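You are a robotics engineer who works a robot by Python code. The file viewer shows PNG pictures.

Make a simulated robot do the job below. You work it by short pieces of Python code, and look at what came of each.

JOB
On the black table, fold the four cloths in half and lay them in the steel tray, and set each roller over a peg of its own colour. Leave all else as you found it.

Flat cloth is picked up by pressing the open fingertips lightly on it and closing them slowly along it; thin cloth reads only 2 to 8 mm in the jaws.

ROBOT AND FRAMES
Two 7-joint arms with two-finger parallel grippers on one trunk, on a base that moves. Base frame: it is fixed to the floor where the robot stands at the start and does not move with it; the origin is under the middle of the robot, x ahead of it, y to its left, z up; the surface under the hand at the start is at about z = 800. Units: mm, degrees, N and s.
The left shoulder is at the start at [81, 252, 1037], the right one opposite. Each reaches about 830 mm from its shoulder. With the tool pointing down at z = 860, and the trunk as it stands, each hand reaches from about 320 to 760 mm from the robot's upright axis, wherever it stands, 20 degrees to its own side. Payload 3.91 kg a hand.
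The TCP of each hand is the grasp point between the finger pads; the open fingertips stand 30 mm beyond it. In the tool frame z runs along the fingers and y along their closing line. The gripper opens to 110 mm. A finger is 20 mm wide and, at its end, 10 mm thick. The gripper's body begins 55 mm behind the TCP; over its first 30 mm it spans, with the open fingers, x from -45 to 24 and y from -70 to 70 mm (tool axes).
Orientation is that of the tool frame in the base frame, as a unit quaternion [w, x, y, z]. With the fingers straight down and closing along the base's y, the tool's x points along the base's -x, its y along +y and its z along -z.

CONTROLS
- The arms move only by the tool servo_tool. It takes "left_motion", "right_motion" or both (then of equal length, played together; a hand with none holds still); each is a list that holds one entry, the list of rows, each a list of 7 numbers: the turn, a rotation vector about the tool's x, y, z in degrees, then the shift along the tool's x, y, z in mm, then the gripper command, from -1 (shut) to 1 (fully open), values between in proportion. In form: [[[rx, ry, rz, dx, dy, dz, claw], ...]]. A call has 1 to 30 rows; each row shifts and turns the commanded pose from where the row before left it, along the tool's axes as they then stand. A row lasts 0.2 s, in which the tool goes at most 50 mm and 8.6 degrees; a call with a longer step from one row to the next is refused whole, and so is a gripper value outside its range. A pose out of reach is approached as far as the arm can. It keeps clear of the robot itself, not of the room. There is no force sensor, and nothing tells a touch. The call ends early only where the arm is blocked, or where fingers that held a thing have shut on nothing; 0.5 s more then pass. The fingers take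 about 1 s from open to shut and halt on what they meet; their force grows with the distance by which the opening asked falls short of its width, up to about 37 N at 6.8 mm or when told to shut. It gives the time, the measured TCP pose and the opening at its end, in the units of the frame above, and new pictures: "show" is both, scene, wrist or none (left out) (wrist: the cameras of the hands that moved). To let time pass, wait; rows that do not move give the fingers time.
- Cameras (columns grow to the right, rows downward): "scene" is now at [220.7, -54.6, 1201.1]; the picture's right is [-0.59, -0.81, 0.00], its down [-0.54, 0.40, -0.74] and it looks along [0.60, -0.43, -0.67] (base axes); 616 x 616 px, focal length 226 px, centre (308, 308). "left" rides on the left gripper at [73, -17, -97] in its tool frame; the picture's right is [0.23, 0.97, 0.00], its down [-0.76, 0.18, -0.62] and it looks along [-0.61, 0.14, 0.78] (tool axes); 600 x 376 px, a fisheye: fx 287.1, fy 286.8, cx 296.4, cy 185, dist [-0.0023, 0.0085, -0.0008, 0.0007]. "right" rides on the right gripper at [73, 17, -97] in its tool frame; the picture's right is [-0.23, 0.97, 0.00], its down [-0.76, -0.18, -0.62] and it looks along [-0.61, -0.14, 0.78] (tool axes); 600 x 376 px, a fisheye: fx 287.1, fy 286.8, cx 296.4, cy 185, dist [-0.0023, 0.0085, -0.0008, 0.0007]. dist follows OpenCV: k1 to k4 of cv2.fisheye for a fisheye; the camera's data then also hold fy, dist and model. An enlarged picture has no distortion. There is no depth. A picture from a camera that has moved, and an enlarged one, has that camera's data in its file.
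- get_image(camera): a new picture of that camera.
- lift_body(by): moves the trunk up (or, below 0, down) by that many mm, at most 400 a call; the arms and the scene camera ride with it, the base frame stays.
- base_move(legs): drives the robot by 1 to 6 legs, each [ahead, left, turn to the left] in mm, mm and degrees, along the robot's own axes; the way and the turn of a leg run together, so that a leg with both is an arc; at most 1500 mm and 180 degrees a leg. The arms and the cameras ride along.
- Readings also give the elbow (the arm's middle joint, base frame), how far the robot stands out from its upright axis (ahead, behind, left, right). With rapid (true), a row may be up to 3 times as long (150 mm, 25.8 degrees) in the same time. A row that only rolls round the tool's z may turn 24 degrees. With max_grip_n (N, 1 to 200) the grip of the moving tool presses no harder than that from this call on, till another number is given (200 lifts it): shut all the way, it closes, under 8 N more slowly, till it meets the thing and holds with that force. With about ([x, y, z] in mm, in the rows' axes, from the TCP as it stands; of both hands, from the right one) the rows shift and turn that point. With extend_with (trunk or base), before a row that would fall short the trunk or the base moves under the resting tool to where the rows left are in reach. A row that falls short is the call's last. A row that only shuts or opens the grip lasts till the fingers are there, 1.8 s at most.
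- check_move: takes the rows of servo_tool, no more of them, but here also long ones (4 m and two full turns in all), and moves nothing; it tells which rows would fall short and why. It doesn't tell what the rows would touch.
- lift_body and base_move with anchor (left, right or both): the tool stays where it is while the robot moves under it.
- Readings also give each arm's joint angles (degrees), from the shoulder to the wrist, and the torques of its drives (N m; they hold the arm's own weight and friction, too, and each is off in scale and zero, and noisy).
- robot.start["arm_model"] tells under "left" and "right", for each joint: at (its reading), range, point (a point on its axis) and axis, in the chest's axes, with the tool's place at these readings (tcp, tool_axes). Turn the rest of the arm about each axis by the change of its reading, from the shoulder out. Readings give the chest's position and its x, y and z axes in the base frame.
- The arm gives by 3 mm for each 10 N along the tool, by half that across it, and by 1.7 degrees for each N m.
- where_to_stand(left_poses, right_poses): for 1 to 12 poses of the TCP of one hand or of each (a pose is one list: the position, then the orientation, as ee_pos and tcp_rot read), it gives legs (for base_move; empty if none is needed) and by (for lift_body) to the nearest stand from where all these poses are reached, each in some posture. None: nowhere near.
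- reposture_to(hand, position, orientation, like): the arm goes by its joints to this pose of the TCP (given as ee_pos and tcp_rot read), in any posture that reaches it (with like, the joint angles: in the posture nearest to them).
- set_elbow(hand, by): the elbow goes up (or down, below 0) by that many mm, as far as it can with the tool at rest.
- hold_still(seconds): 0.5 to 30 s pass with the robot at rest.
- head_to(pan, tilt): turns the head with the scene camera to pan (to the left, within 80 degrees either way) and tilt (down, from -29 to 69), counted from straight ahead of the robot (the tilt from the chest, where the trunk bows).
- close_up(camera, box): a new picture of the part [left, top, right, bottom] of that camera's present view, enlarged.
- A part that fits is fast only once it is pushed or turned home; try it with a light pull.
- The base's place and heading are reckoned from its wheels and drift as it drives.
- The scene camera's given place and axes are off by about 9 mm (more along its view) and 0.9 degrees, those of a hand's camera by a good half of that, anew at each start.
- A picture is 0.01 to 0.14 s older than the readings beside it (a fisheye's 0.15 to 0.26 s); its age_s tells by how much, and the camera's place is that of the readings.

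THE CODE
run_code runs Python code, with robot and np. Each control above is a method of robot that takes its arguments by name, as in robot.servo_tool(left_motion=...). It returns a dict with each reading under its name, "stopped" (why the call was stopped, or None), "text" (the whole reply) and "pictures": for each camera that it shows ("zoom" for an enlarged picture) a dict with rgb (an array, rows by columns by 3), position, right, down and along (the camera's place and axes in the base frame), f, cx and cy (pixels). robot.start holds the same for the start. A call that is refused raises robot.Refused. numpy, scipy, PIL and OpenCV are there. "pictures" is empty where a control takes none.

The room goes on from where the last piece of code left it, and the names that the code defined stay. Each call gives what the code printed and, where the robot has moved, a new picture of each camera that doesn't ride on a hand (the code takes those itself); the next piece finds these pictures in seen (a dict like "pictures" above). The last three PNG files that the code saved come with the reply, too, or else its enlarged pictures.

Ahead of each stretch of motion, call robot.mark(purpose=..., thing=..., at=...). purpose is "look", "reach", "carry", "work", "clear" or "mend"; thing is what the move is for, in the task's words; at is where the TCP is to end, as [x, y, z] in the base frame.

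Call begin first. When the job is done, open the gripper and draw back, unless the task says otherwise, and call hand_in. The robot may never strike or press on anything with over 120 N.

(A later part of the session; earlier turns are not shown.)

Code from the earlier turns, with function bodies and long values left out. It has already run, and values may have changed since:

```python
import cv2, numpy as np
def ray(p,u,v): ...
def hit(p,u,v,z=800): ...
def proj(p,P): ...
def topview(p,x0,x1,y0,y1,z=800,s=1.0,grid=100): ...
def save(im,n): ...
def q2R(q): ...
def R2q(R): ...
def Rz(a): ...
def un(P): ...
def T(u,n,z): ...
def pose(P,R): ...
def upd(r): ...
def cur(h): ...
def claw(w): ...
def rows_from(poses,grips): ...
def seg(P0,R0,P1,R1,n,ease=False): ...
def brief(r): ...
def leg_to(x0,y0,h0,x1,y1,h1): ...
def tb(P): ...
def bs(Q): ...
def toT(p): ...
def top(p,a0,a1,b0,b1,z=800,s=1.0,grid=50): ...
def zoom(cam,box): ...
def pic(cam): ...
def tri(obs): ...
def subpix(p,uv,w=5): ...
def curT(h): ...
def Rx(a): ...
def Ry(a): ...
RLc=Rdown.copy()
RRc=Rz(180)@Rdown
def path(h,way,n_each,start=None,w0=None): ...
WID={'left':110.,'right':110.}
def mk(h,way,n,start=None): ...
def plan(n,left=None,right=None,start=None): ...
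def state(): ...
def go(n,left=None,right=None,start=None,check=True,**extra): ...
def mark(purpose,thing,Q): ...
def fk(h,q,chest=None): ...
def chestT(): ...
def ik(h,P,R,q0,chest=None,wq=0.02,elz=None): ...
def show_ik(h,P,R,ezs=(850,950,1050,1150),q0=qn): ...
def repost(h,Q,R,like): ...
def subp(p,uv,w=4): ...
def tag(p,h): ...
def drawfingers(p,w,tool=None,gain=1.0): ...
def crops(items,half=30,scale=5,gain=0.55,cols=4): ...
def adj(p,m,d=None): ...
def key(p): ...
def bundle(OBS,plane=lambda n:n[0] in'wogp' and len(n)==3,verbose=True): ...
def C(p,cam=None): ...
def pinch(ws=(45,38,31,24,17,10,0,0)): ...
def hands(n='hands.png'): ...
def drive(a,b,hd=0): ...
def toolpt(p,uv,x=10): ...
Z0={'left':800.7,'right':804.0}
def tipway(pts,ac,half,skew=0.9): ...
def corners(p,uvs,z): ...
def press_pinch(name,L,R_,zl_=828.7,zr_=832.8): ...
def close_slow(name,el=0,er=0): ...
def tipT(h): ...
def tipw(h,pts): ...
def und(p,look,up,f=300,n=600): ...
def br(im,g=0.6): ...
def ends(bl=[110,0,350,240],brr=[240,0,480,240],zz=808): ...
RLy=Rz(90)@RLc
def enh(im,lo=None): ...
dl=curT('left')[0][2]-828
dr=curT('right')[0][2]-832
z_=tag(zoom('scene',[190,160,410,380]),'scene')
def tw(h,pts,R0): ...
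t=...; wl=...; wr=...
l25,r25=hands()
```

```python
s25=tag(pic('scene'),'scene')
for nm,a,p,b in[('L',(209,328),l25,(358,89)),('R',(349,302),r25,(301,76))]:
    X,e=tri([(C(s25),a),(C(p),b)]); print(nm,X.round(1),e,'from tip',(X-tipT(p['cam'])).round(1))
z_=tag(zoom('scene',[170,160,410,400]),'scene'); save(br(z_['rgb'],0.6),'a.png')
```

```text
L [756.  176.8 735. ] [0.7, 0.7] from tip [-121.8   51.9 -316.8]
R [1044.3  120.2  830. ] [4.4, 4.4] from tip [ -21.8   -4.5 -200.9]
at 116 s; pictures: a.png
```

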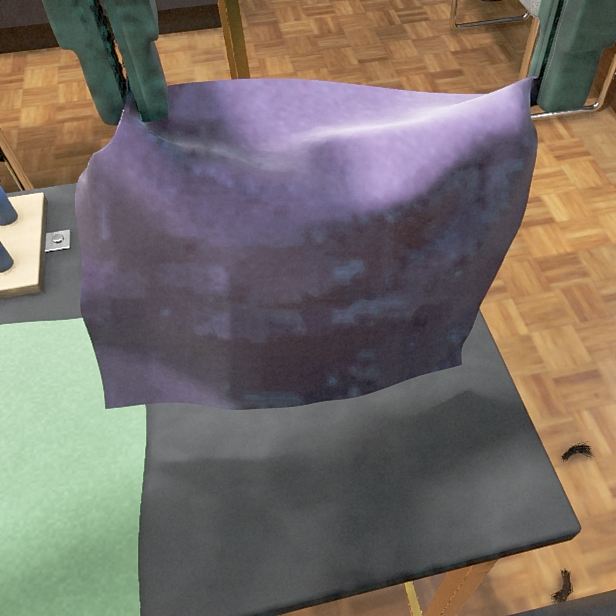

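```python
d=ray(C(s25),209,328); o=C(s25)['position']
for zz in(815,830,845): print((o+d*(zz-o[2])/d[2]).round())
mark('mend','purple cloth',(1092,-35,1060))
r=drive(917,-470)
wl=tw('left',[(903,-32,215,0,0),(901,20,200,0,0),(897,80,160,2,0),(891,140,105,5,0),(885,190,52,8,0),(881,215,24,8,0),(879,226,10,8,0)],RLy)
wr=tw('right',[(1095,-34,192,0,0),(1093,15,178,0,0),(1090,68,142,2,0),(1085,121,94,5,0),(1080,166,48,8,0),(1076,189,23,8,0),(1074,200,10,8,0)],RRc)
mark('mend','purple cloth',wr[-1][0])
r=go([2,2,2,2,2,2,2],left=wl,right=wr)
l26,r26=hands()
s26=tag(pic('scene'),'scene'); z_=tag(zoom('scene',[170,120,410,360]),'scene'); save(br(z_['rgb'],0.7),'a.png')
save(br(top(C(z_),760,1120,-40,300,z=803,s=0.6,grid=50),0.7),'top.png')
```

```text
[784. 127. 815.]
[789. 118. 830.]
[794. 109. 845.]
  left [ 893.3  -30.7 1081. ] x [ 0.017 -1.     0.004] z [ 0.002 -0.004 -1.   ] w 2.9 q [139.4, 12.8, -67.2, 92.9, 108.4, -114.4, 88.2] elb [ 619.  -73. 1135.]
  right [1081.6  -27.  1060.8] x [1.    0.02  0.002] z [ 0.003 -0.012 -1.   ] w 2.6 q [148.1, 38.3, -81.7, 106.5, 116.4, -106.4, -17.7] elb [1353. -134. 1154.]
  base [ 917.1 -469.6] -0.1 chest [ 918. -404. 1046.] t 118.7 stopped None
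  left [879.6 221.4 840.4] x [-0.004 -0.99  -0.14 ] z [-0.003  0.141 -0.99 ] w 2.9 q [124.5, -0.5, -93.7, 41.0, 87.8, -82.1, 41.7] elb [ 699.  -55. 1037.]
  right [1073.8  195.3  843.6] x [ 1.     0.001 -0.002] z [-0.002  0.138 -0.99 ] w 2.2 q [125.1, 22.7, -93.0, 67.8, 86.5, -82.4, -44.6] elb [1271.  -70. 1041.]
  base [ 917.1 -469.9] -0.1 chest [ 918. -405. 1046.] t 122.0 stopped None
at 122 s; pictures: scene, hands.png, a.png, top.png
```

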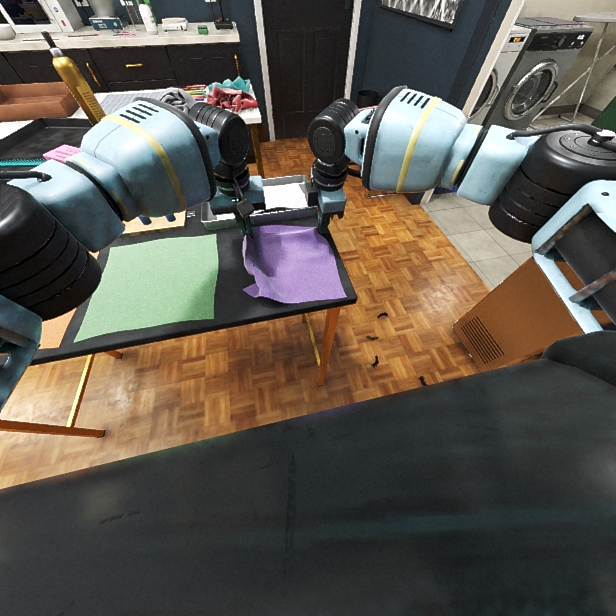

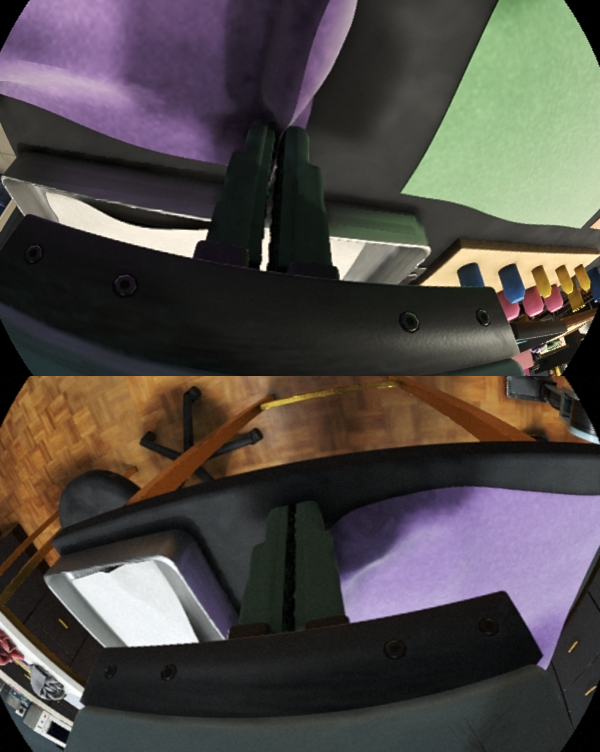

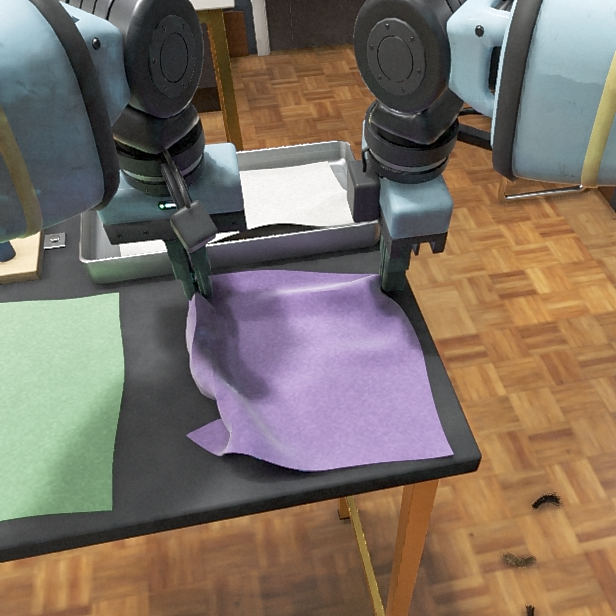

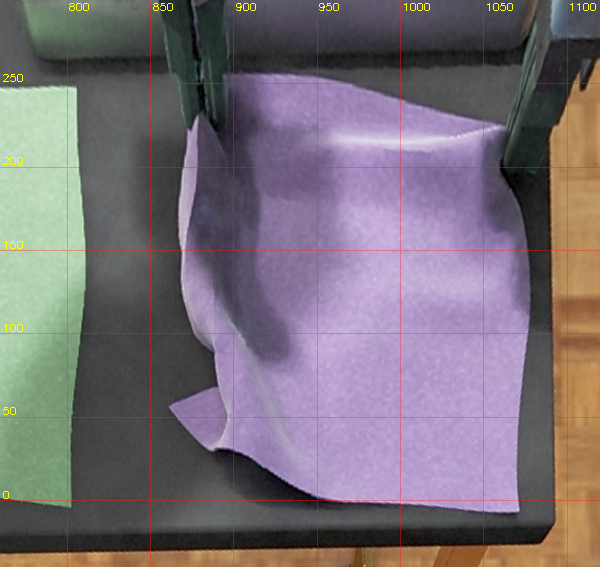

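```python
a=tag(zoom('left',[220,0,420,200]),'left'); b=tag(zoom('scene',[225,210,325,310]),'scene')
save(br(np.hstack([a['rgb'],b['rgb'][:600,:600]]),0.55),'a.png')
```

```text
at 122 s; pictures: a.png
```

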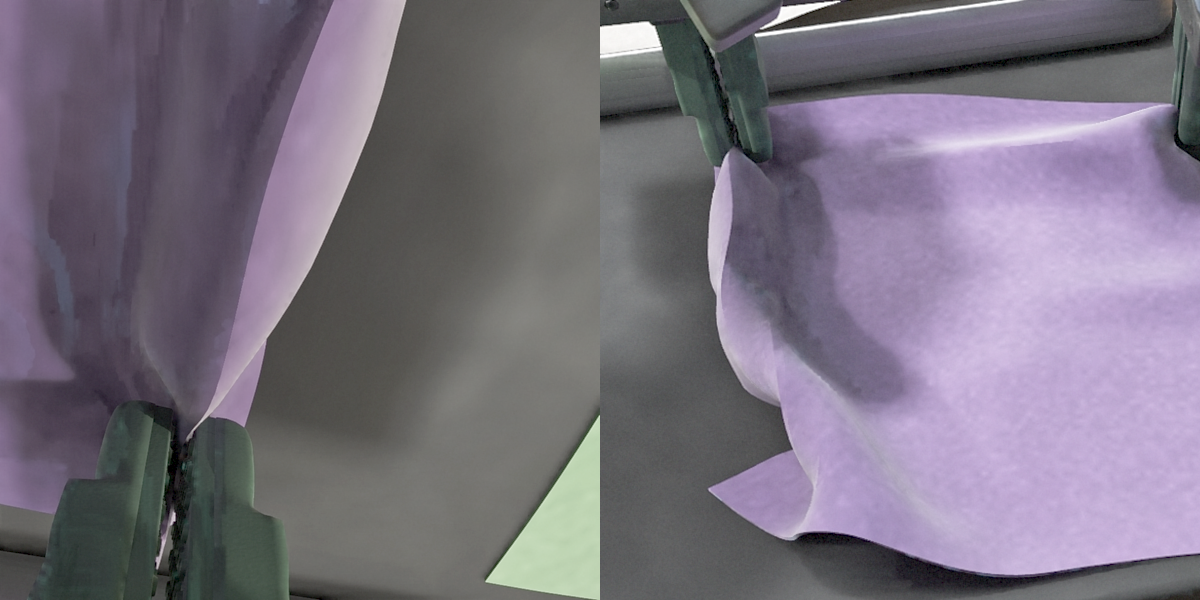

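```python
mark('mend','purple cloth',(860,226,829))
wl=[(np.array([886,226,829.5]),RLy,0),(np.array([875,226,829.5]),RLy,24),(np.array([862,226,829.5]),RLy,50),(np.array([862,226,829.5]),RLy,50),(np.array([862,220,885.]),RLy,50)]
r=go([3,3,3,1,3],left=wl)
l27,r27=hands()
def tableview(n='top.png',box=[170,120,410,360]):
    z_=tag(zoom('scene',box),'scene'); save(br(z_['rgb'],0.7),'a.png')
    save(br(top(C(z_),760,1120,-40,300,z=803,s=0.6,grid=50),0.7),n); return z_
z_=tableview()
```

```text
left [861.3 216.5 886.6] x [-0.    -0.999 -0.049] z [ 0.009  0.049 -0.999] w 49.6 q [127.9, -0.7, -91.6, 35.9, 92.6, -89.9, 36.6] elb [ 701.  -57. 1061.]
  right [1073.9  195.1  843.3] x [ 1.     0.001 -0.002] z [-0.002  0.138 -0.99 ] w 2.2 q [124.8, 22.6, -93.1, 67.6, 86.4, -82.2, -44.6] elb [1270.  -70. 1042.]
  base [ 917.1 -469.9] -0.1 chest [ 918. -405. 1048.] t 125.1 stopped None
at 125 s; pictures: scene, hands.png, a.png, top.png
```

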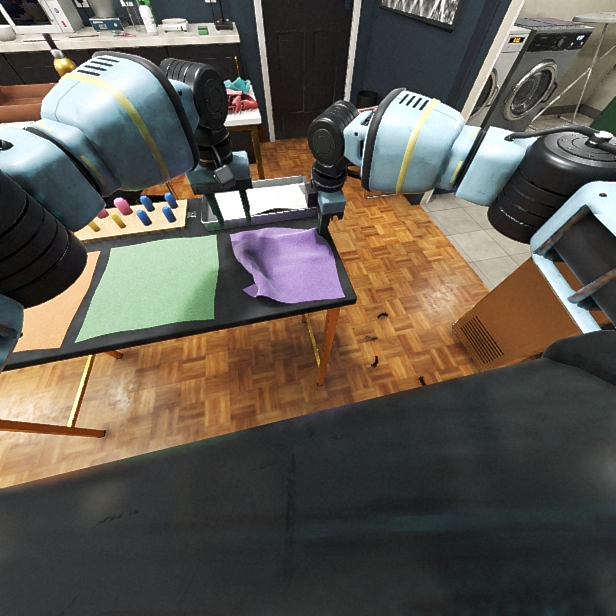

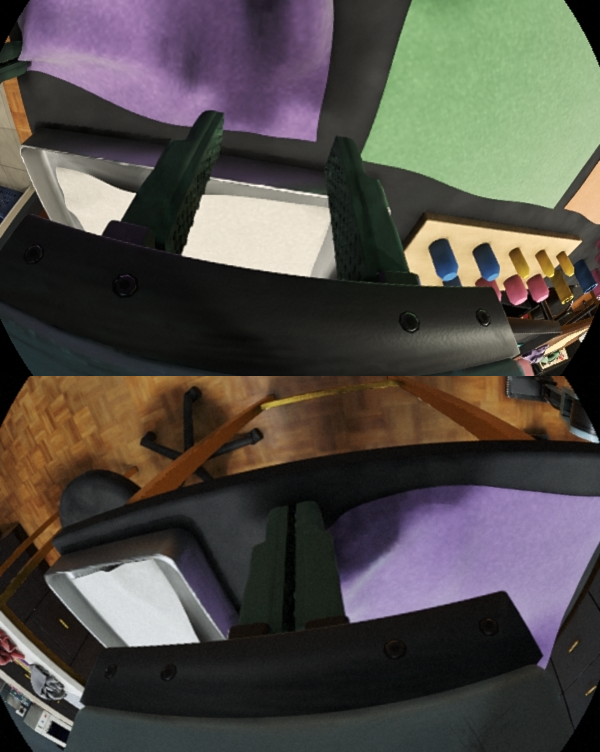

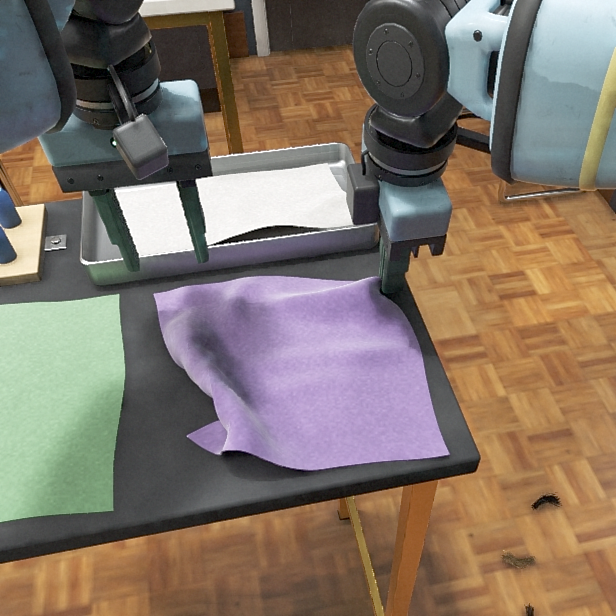

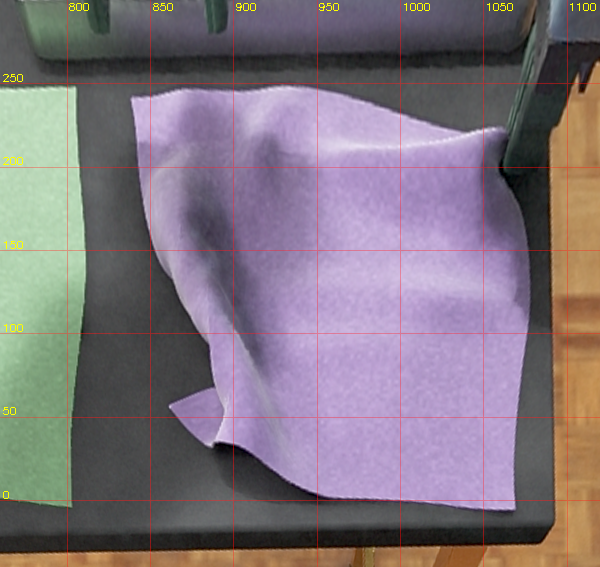

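```python
mark('mend','purple cloth',(868,52,870))
r=go([3,2],left=[(np.array([866,100,888.]),RLy,10),(np.array([868,52,872.]),RLy,0)])
l28,r28=hands()
save(br(top(C(l28),780,960,-30,160,z=803,s=0.3,grid=20),0.6),'top.png')
```

```text
left [868.1  51.6 872.7] x [-0.002 -1.     0.004] z [-0.005 -0.004 -1.   ] w 0.0 q [128.9, 19.5, -92.2, 92.8, 94.9, -89.6, 73.1] elb [ 584.  -65. 1064.]
  right [1074.   195.4  843.4] x [ 1.     0.001 -0.002] z [-0.002  0.138 -0.99 ] w 2.2 q [125.0, 22.6, -93.0, 67.7, 86.4, -82.4, -44.5] elb [1271.  -69. 1041.]
  base [ 917.1 -469.9] -0.1 chest [ 918. -404. 1047.] t 126.9 stopped None
at 127 s; pictures: scene, hands.png, top.png
```

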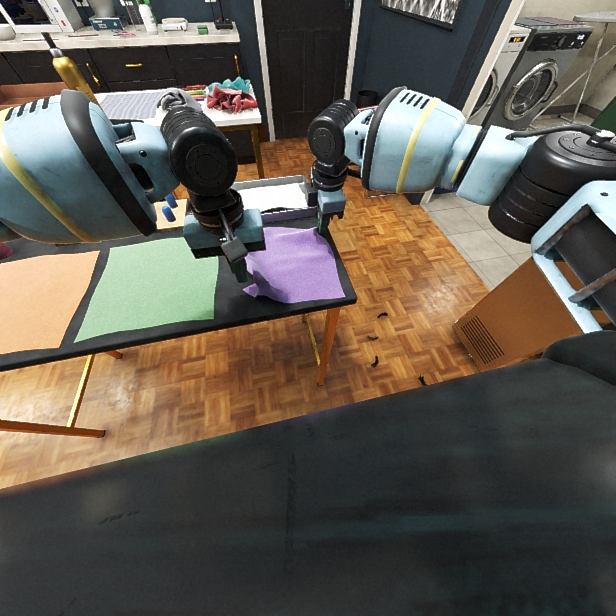

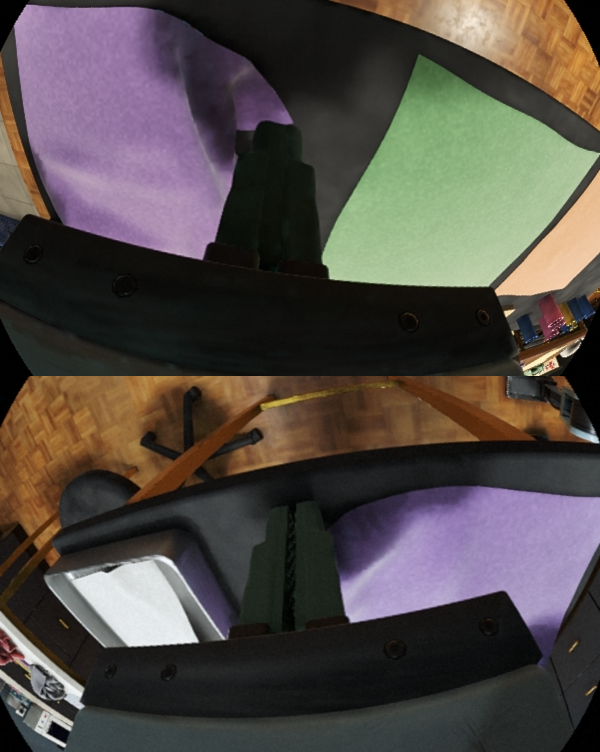

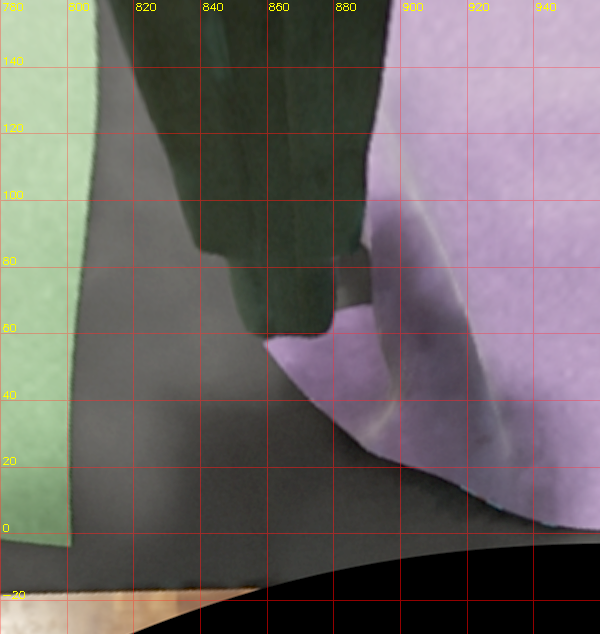

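```python
mark('mend','purple cloth',(828,3,829))
r=go([2,2,5,2],left=[(np.array([872,54,840.]),RLy,0),(np.array([872,54,829.]),RLy,0),(np.array([834,10,829.]),RLy,0),(np.array([826,3,829.]),RLy,0)])
l29,r29=hands()
z_=tableview()
```

```text
left [828.6   4.9 831.9] x [ 0.003 -1.    -0.008] z [ 0.005  0.008 -1.   ] w 0.0 q [126.2, 28.9, -94.9, 108.5, 90.4, -85.4, 79.7] elb [ 532.  -82. 1044.]
  right [1074.2  195.2  843.6] x [ 1.     0.001 -0.002] z [-0.002  0.138 -0.99 ] w 2.2 q [125.3, 22.7, -92.9, 67.9, 86.5, -82.6, -44.5] elb [1271.  -70. 1040.]
  base [ 917.1 -469.9] -0.1 chest [ 918. -404. 1045.] t 129.4 stopped None
at 129 s; pictures: scene, hands.png, a.png, top.png
```

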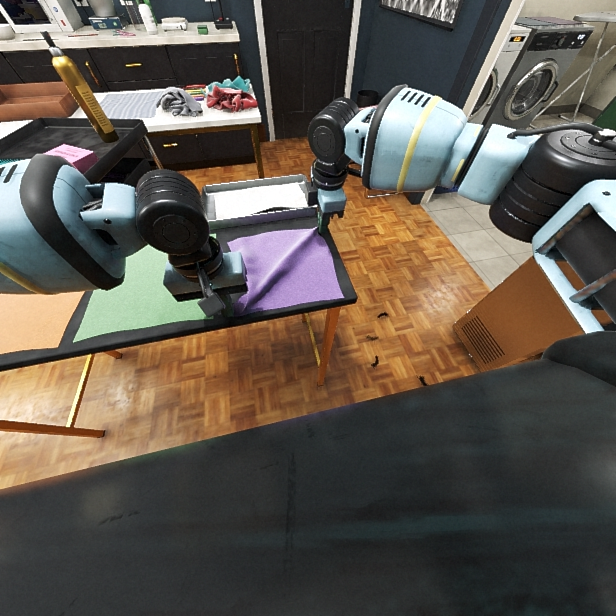

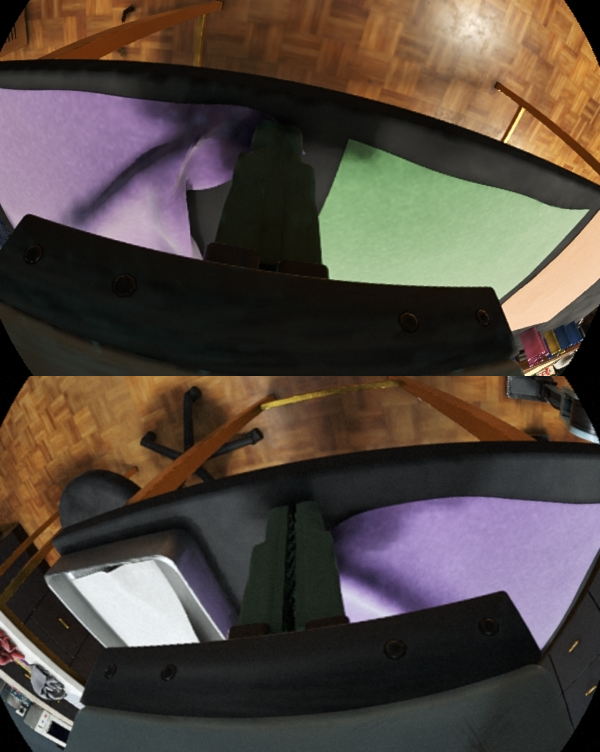

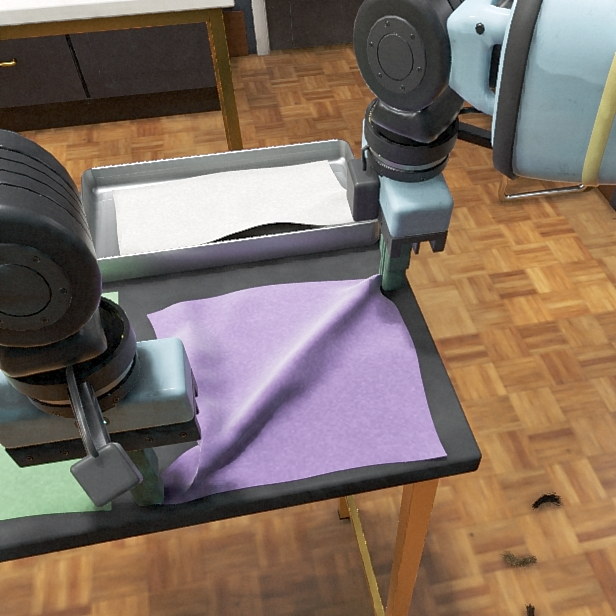

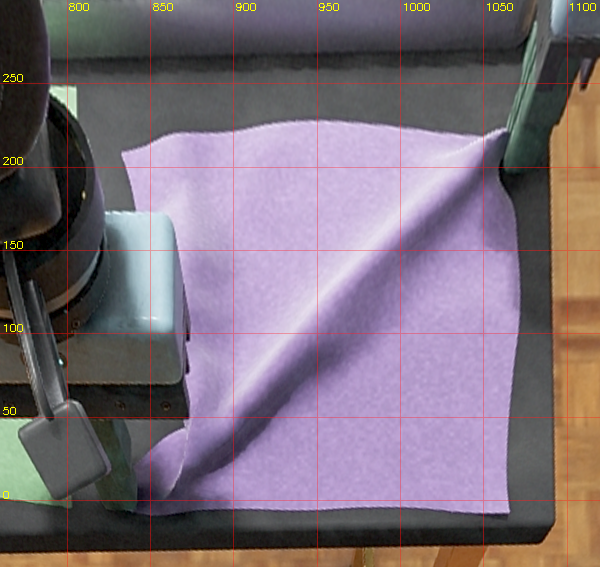

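```python
mark('mend','purple cloth',(1073,215,890))
PLs,RLs=curT('left')
wr=[(np.array([1072,196,833.5]),RRc,0),(np.array([1072,206,833.5]),RRc,22),(np.array([1072,215,833.5]),RRc,40),(np.array([1072,215,833.5]),RRc,40),(np.array([1066,205,890.]),RRc,40)]
wl=[(np.array([828,4.5,829.5]),RLy,0)]*4+[(np.array([830,12,890.]),RLy,0)]
r=go([3,2,2,1,3],left=wl,right=wr,start={'left':(np.array([826,3,829.]),RLy)})
l30,r30=hands()
z_=tableview()
```

```text
left [830.6  11.7 889.9] x [ 0.003 -1.     0.001] z [-0.003 -0.001 -1.   ] w 0.0 q [130.5, 27.9, -90.4, 105.9, 96.4, -91.1, 78.1] elb [ 536.  -82. 1071.]
  right [1066.1  205.   890.4] x [ 1.    -0.001  0.006] z [ 0.006  0.001 -1.   ] w 39.7 q [128.5, 14.6, -91.0, 51.4, 93.1, -93.1, -53.2] elb [1225.  -59. 1062.]
  base [ 917.1 -469.9] -0.1 chest [ 918. -404. 1046.] t 132.2 stopped None
at 132 s; pictures: scene, hands.png, a.png, top.png
```

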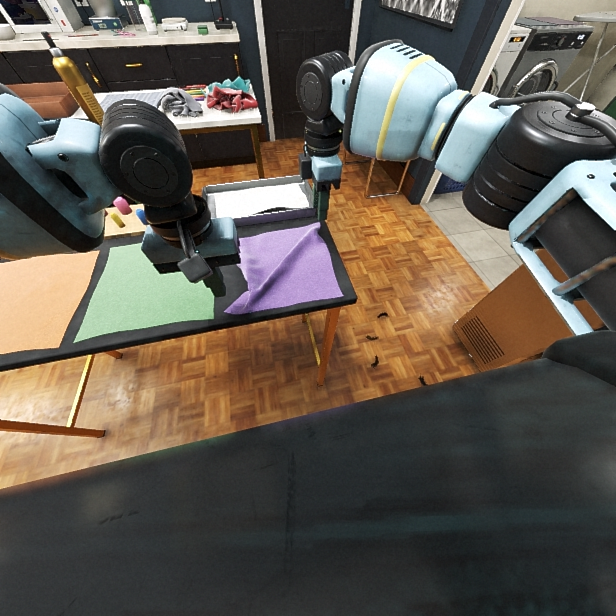

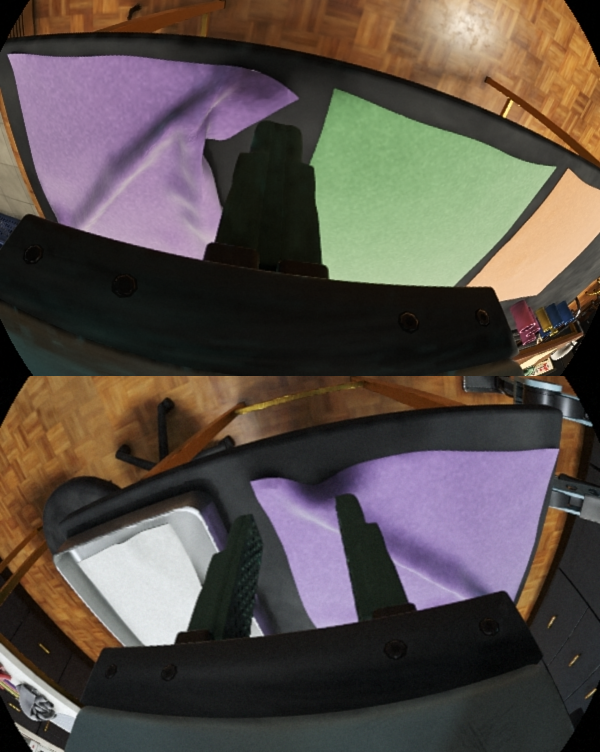

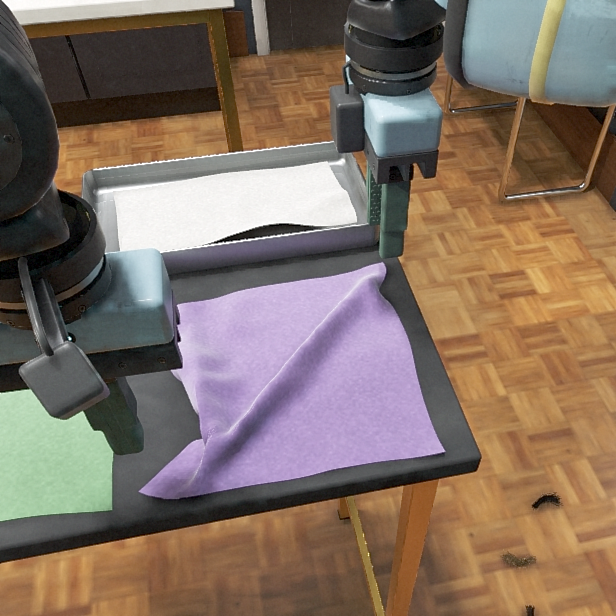

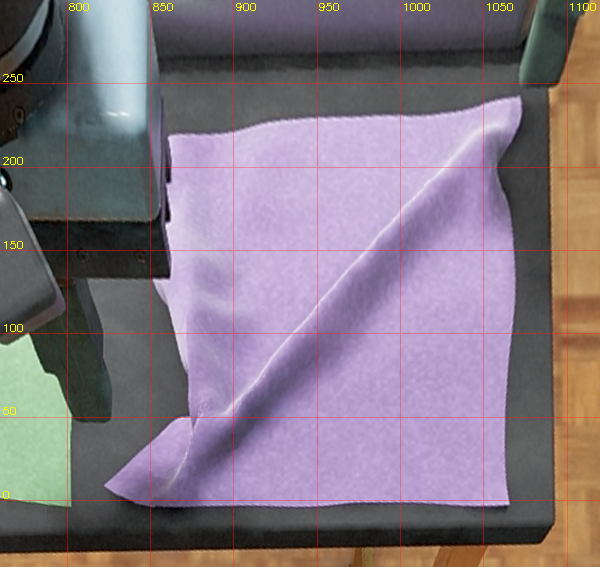

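```python
mark('mend','purple cloth',(838,15,875))
r=drive(880,-308)
RRb=Rx(-12)@RRc
wl=[(np.array([815,195,890.]),Rz(45)@RLc,0),(np.array([843,200,875.]),RLc,0)]
wr=[(np.array([1000,130,895.]),Rx(-6)@RRc,15),(np.array([845,20,878.]),RRb,0)]
r=go([7,6],left=wl,right=wr)
l31,r31=hands()
save(br(np.hstack([top(C(l31),780,960,-30,280,z=803,s=0.45,grid=20),top(C(r31),780,960,-30,280,z=805,s=0.45,grid=20)]),0.6),'top.png')
```

```text
left [793.1 176.8 889.6] x [ 0.003 -1.     0.001] z [-0.003 -0.001 -1.   ] w 0.0 q [130.5, 27.9, -90.5, 105.7, 96.3, -91.1, 78.0] elb [ 499.   84. 1071.]
  right [1028.1  370.1  890.2] x [ 1.    -0.001  0.006] z [ 0.006  0.001 -1.   ] w 39.7 q [128.5, 14.4, -91.0, 51.0, 93.1, -93.1, -53.4] elb [1186.  106. 1062.]
  base [ 877.4 -303.5] 0.1 chest [ 880. -239. 1047.] t 134.1 stopped None
  left [842.9 201.2 874.9] x [-1.     0.001  0.   ] z [ 0.  0. -1.] w 0.0 q [126.6, 18.6, -88.5, 95.3, 92.9, -92.1, -13.2] elb [ 550.  103. 1052.]
  right [845.   19.8 877.9] x [ 1.    -0.001 -0.   ] z [-0.    -0.205 -0.979] w 0.0 q [127.5, 8.0, -88.2, 113.2, 105.7, -87.6, 15.1] elb [1149.  111. 1058.]
  base [ 877.3 -303.1] 0.1 chest [ 880. -239. 1047.] t 137.3 stopped None
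at 137 s; pictures: scene, hands.png, top.png
```

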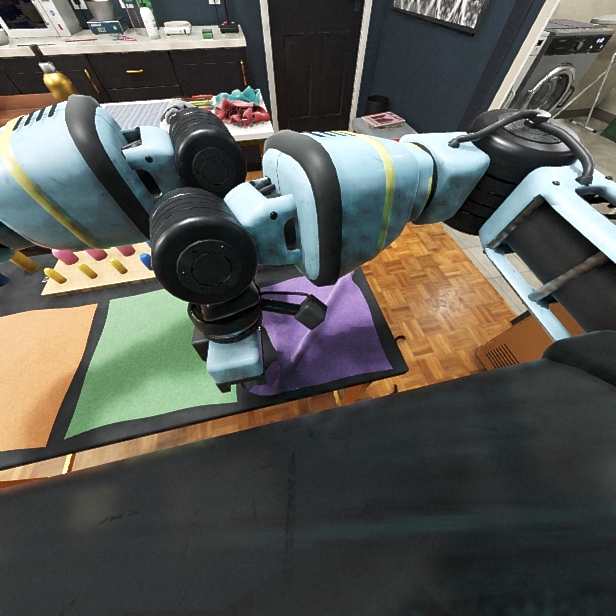

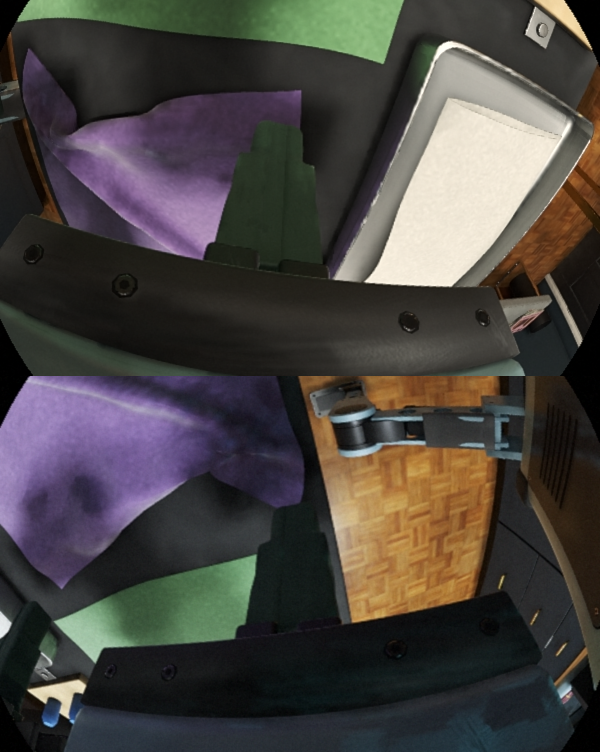

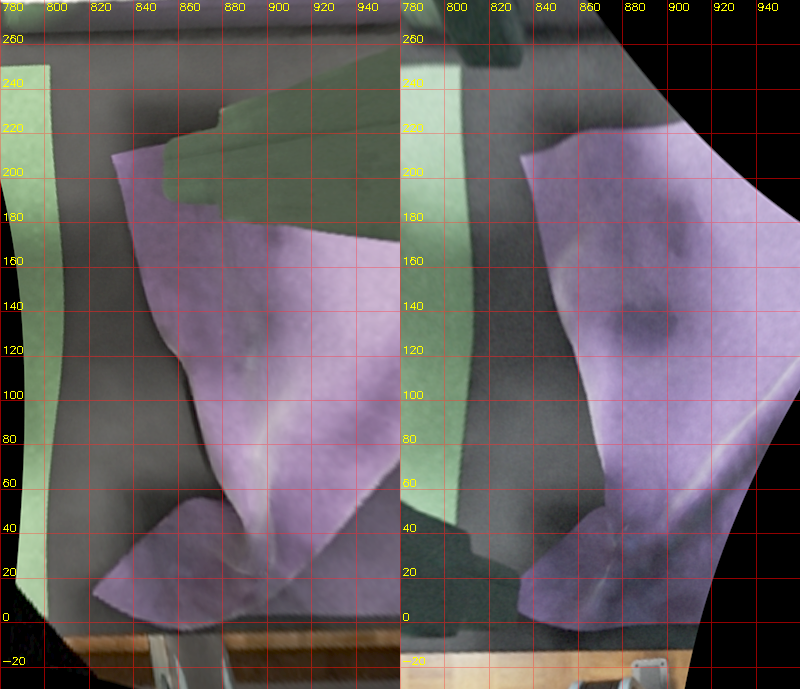

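```python
wl=[(np.array([845,198,841.]),RLc,0),(np.array([845,198,828.7]),RLc,0),(np.array([834,232,828.7]),RLc,0),(np.array([831,240,828.7]),RLc,0)]
wr=tw('right',[(836,6,13,-12,0),(836,6,0,-12,0),(834,-3,0,-12,0),(834,-5,0,-12,0)],RRc)
mark('mend','purple cloth',wl[-1][0])
r=go([2,2,4,2],left=wl,right=wr)
l32,r32=hands()
save(br(np.hstack([top(C(l32),780,960,-30,280,z=803,s=0.45,grid=20),top(C(r32),780,960,-30,280,z=805,s=0.45,grid=20)]),0.6),'top.png')
```

```text
left [832.2 237.8 831.6] x [-1.     0.001 -0.003] z [ 0.003 -0.004 -1.   ] w 0.0 q [123.2, 17.9, -91.5, 87.4, 89.8, -88.2, -20.6] elb [ 554.  103. 1031.]
  right [834.1   3.5 835.3] x [ 1.    -0.002  0.002] z [ 0.002 -0.205 -0.979] w 0.0 q [124.3, 5.5, -92.9, 114.0, 100.6, -83.5, 17.6] elb [1134.  112. 1036.]
  base [ 877.3 -303.1] 0.1 chest [ 881. -239. 1046.] t 139.7 stopped None
at 140 s; pictures: scene, hands.png, top.png
```

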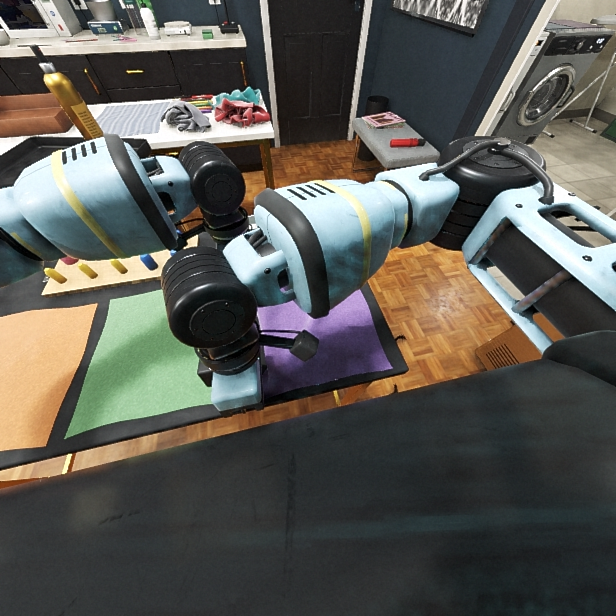

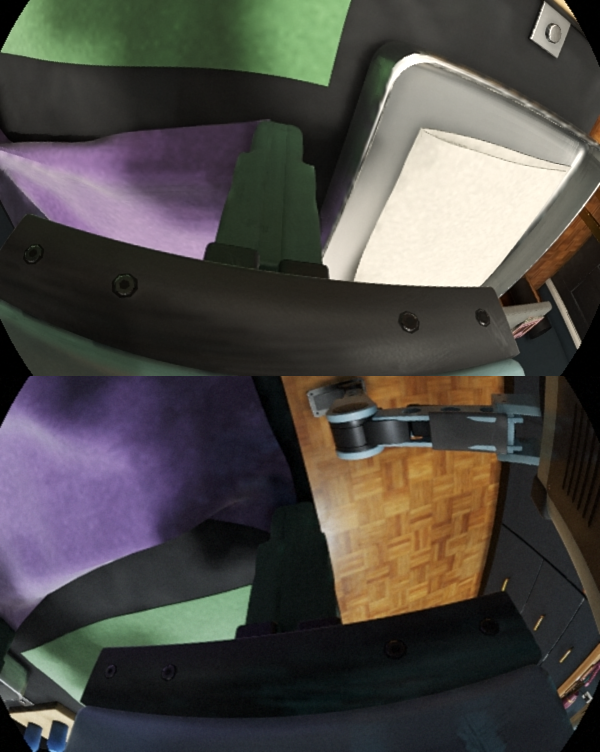

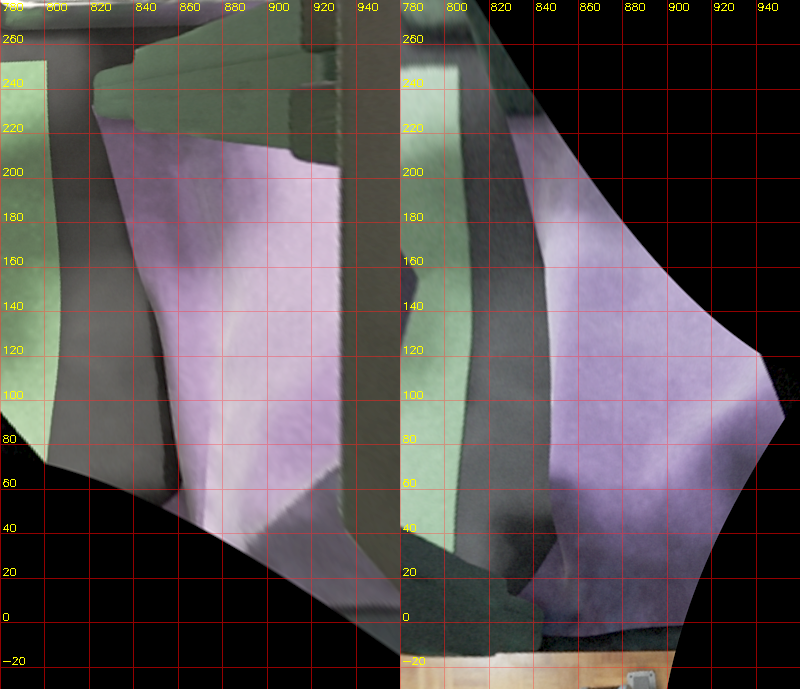

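```python
wl=[(np.array([832,236,870.]),RLc,0),(np.array([830,170,915.]),RLc,30),(np.array([830,125,915.]),RLc,52)]
wr=[(np.array([836,6,875.]),RRb,0),(np.array([960,60,915.]),Rx(-5)@RRc,30),(np.array([1045,118,915.]),RRc,52)]
mark('mend','purple cloth',wr[-1][0])
r=go([2,4,4],left=wl,right=wr)
l33,r33=hands()
def bothtop(l,r,a0=780,a1=1110,n='top.png',g=0.65):
    save(br(np.hstack([top(C(l),a0,a1,-30,280,z=802,s=0.55,grid=50),top(C(r),a0,a1,-30,280,z=805,s=0.55,grid=50)]),g),n)
bothtop(l33,r33)
z_=tag(zoom('scene',[200,220,420,440]),'scene'); save(br(z_['rgb'],0.6),'a.png')
```

```text
left [828.4 126.4 912. ] x [-1.    -0.001  0.003] z [-0.003  0.005 -1.   ] w 52.2 q [131.1, 23.4, -86.0, 112.2, 98.4, -94.0, -0.6] elb [ 523.   92. 1077.]
  right [1045.3  118.1  911.1] x [ 1.     0.008 -0.005] z [-0.005 -0.007 -1.   ] w 52.5 q [131.1, 43.9, -85.8, 123.1, 99.9, -94.6, -10.6] elb [1341.   36. 1070.]
  base [ 877.3 -303.1] 0.1 chest [ 880. -239. 1046.] t 142.2 stopped None
at 142 s; pictures: scene, hands.png, top.png, a.png
```

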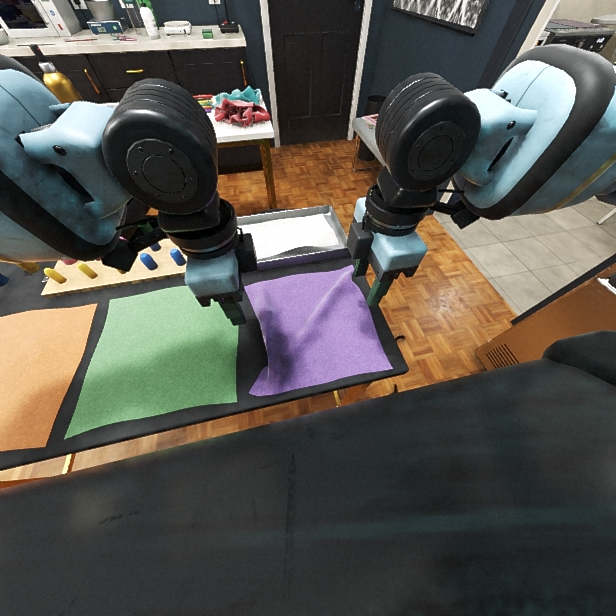

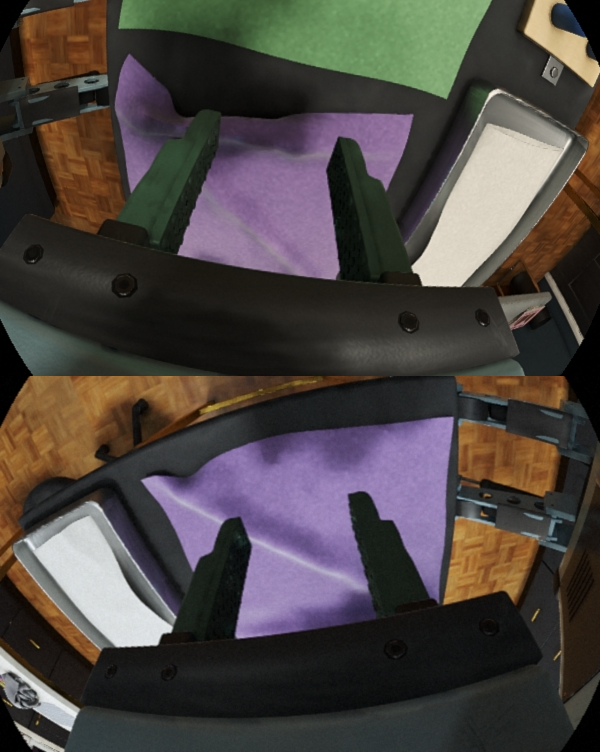

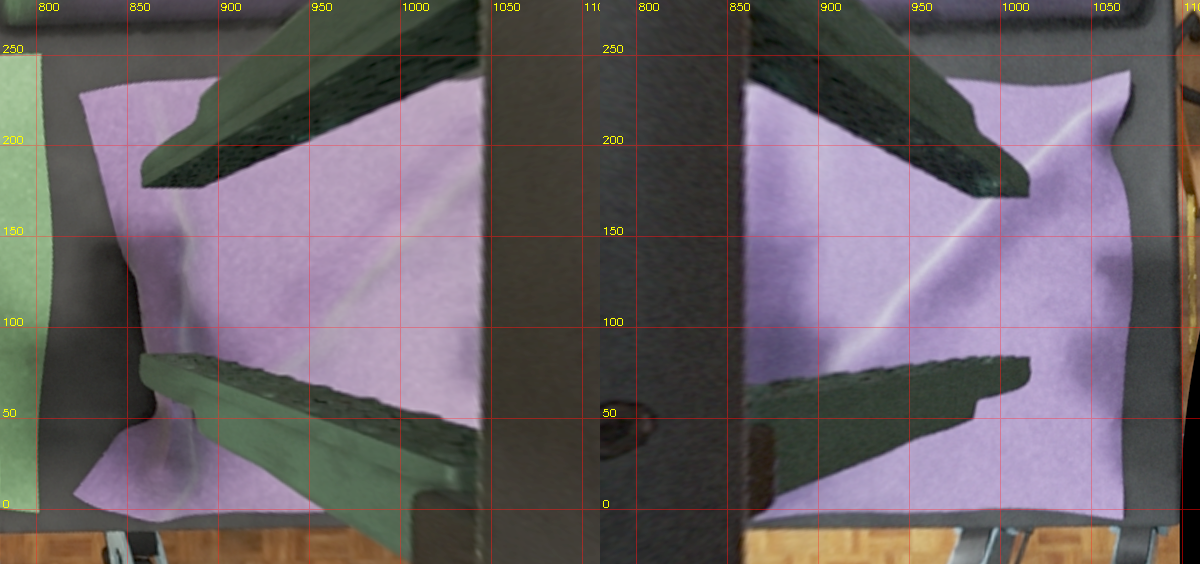

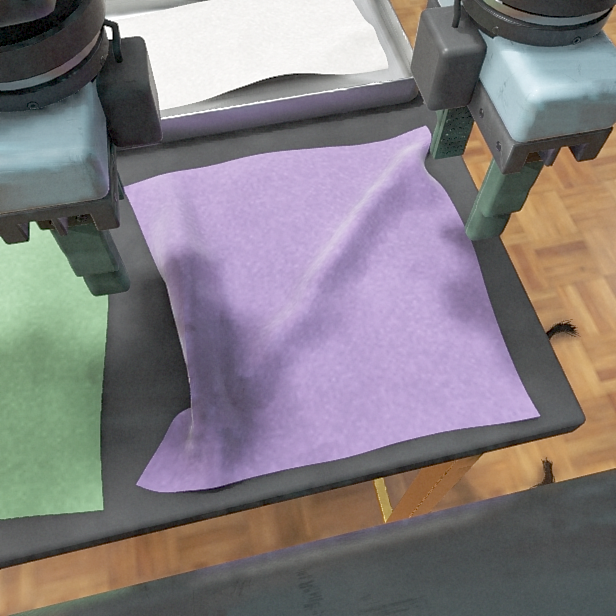

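```python
a=tag(zoom('left',[100,20,300,220]),'left'); b=tag(zoom('left',[200,30,420,250]),'left')
def st(im):
    im=im.astype(float); lo,hi=np.percentile(im,[1,90]); return np.clip(255*np.clip((im-lo)/(hi-lo),0,1)**0.7,0,255).astype(np.uint8)
save(np.hstack([st(a['rgb']),st(b['rgb'])]),'a.png')
c=tag(zoom('scene',[235,290,345,400]),'scene'); save(st(c['rgb']),'b.png')
```

```text
at 142 s; pictures: a.png, b.png
```

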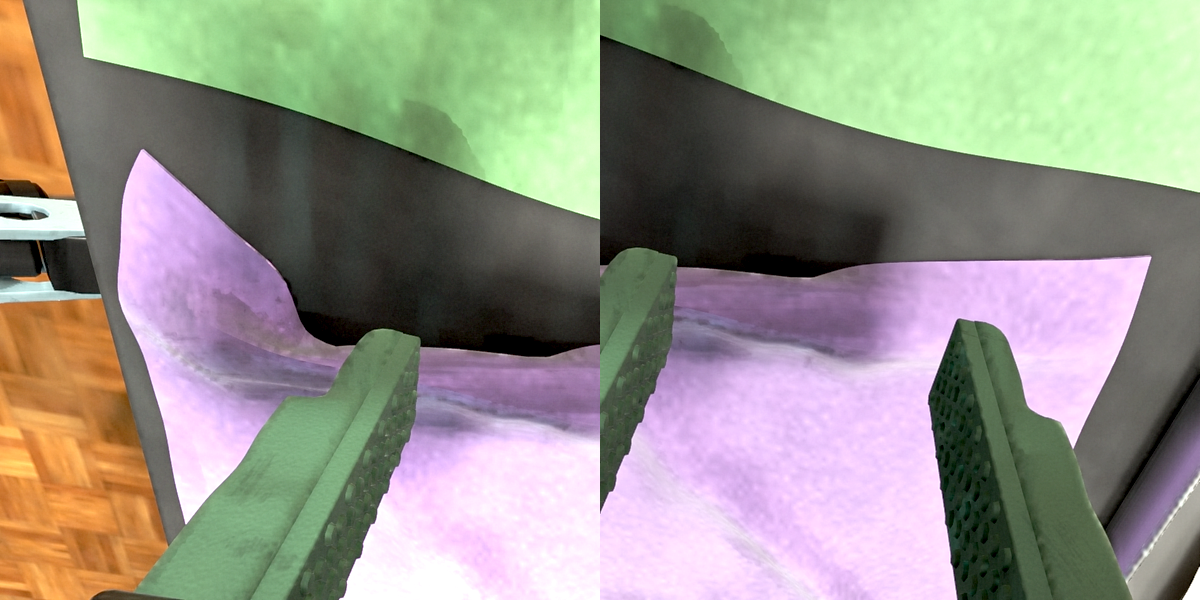

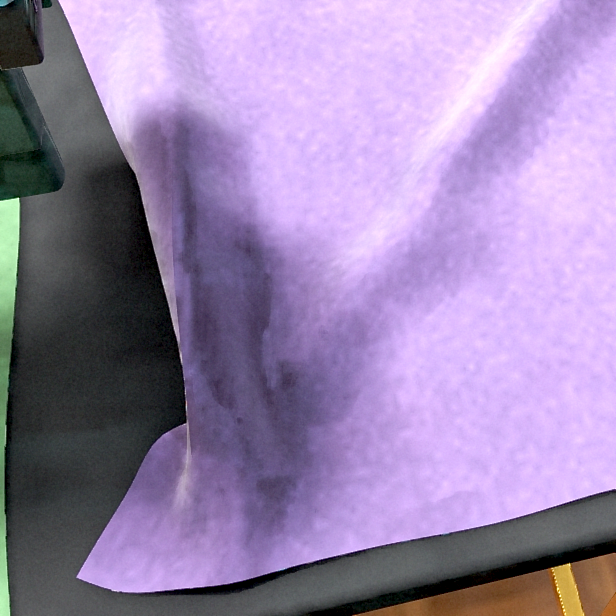

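```python
mark('mend','purple cloth',(931,92,829))
wl=[(np.array([900,94,868.]),RLc,36),(np.array([903,92,829.]),RLc,36),(np.array([931,92,829.]),RLc,36),(np.array([929,92,870.]),RLc,36)]
wr=[(np.array([1085,118,915.]),RRc,52)]*4
r=go([3,3,3,2],left=wl)
l34,r34=hands()
z_=tag(zoom('scene',[200,220,420,440]),'scene'); save(br(z_['rgb'],0.6),'a.png')
bothtop(l34,z_)
```

```text
left [929.1  91.5 870.3] x [-1.    -0.001 -0.002] z [ 0.002  0.002 -1.   ] w 36.2 q [126.8, 6.5, -88.6, 105.8, 93.2, -90.7, 9.4] elb [ 621.  111. 1054.]
  right [1045.   117.3  911.5] x [ 1.     0.008 -0.003] z [-0.003 -0.005 -1.   ] w 52.5 q [131.1, 43.9, -85.9, 123.3, 99.9, -94.6, -10.3] elb [1342.   36. 1071.]
  base [ 877.3 -303.1] 0.1 chest [ 880. -239. 1047.] t 144.9 stopped None
at 145 s; pictures: scene, hands.png, a.png, top.png
```

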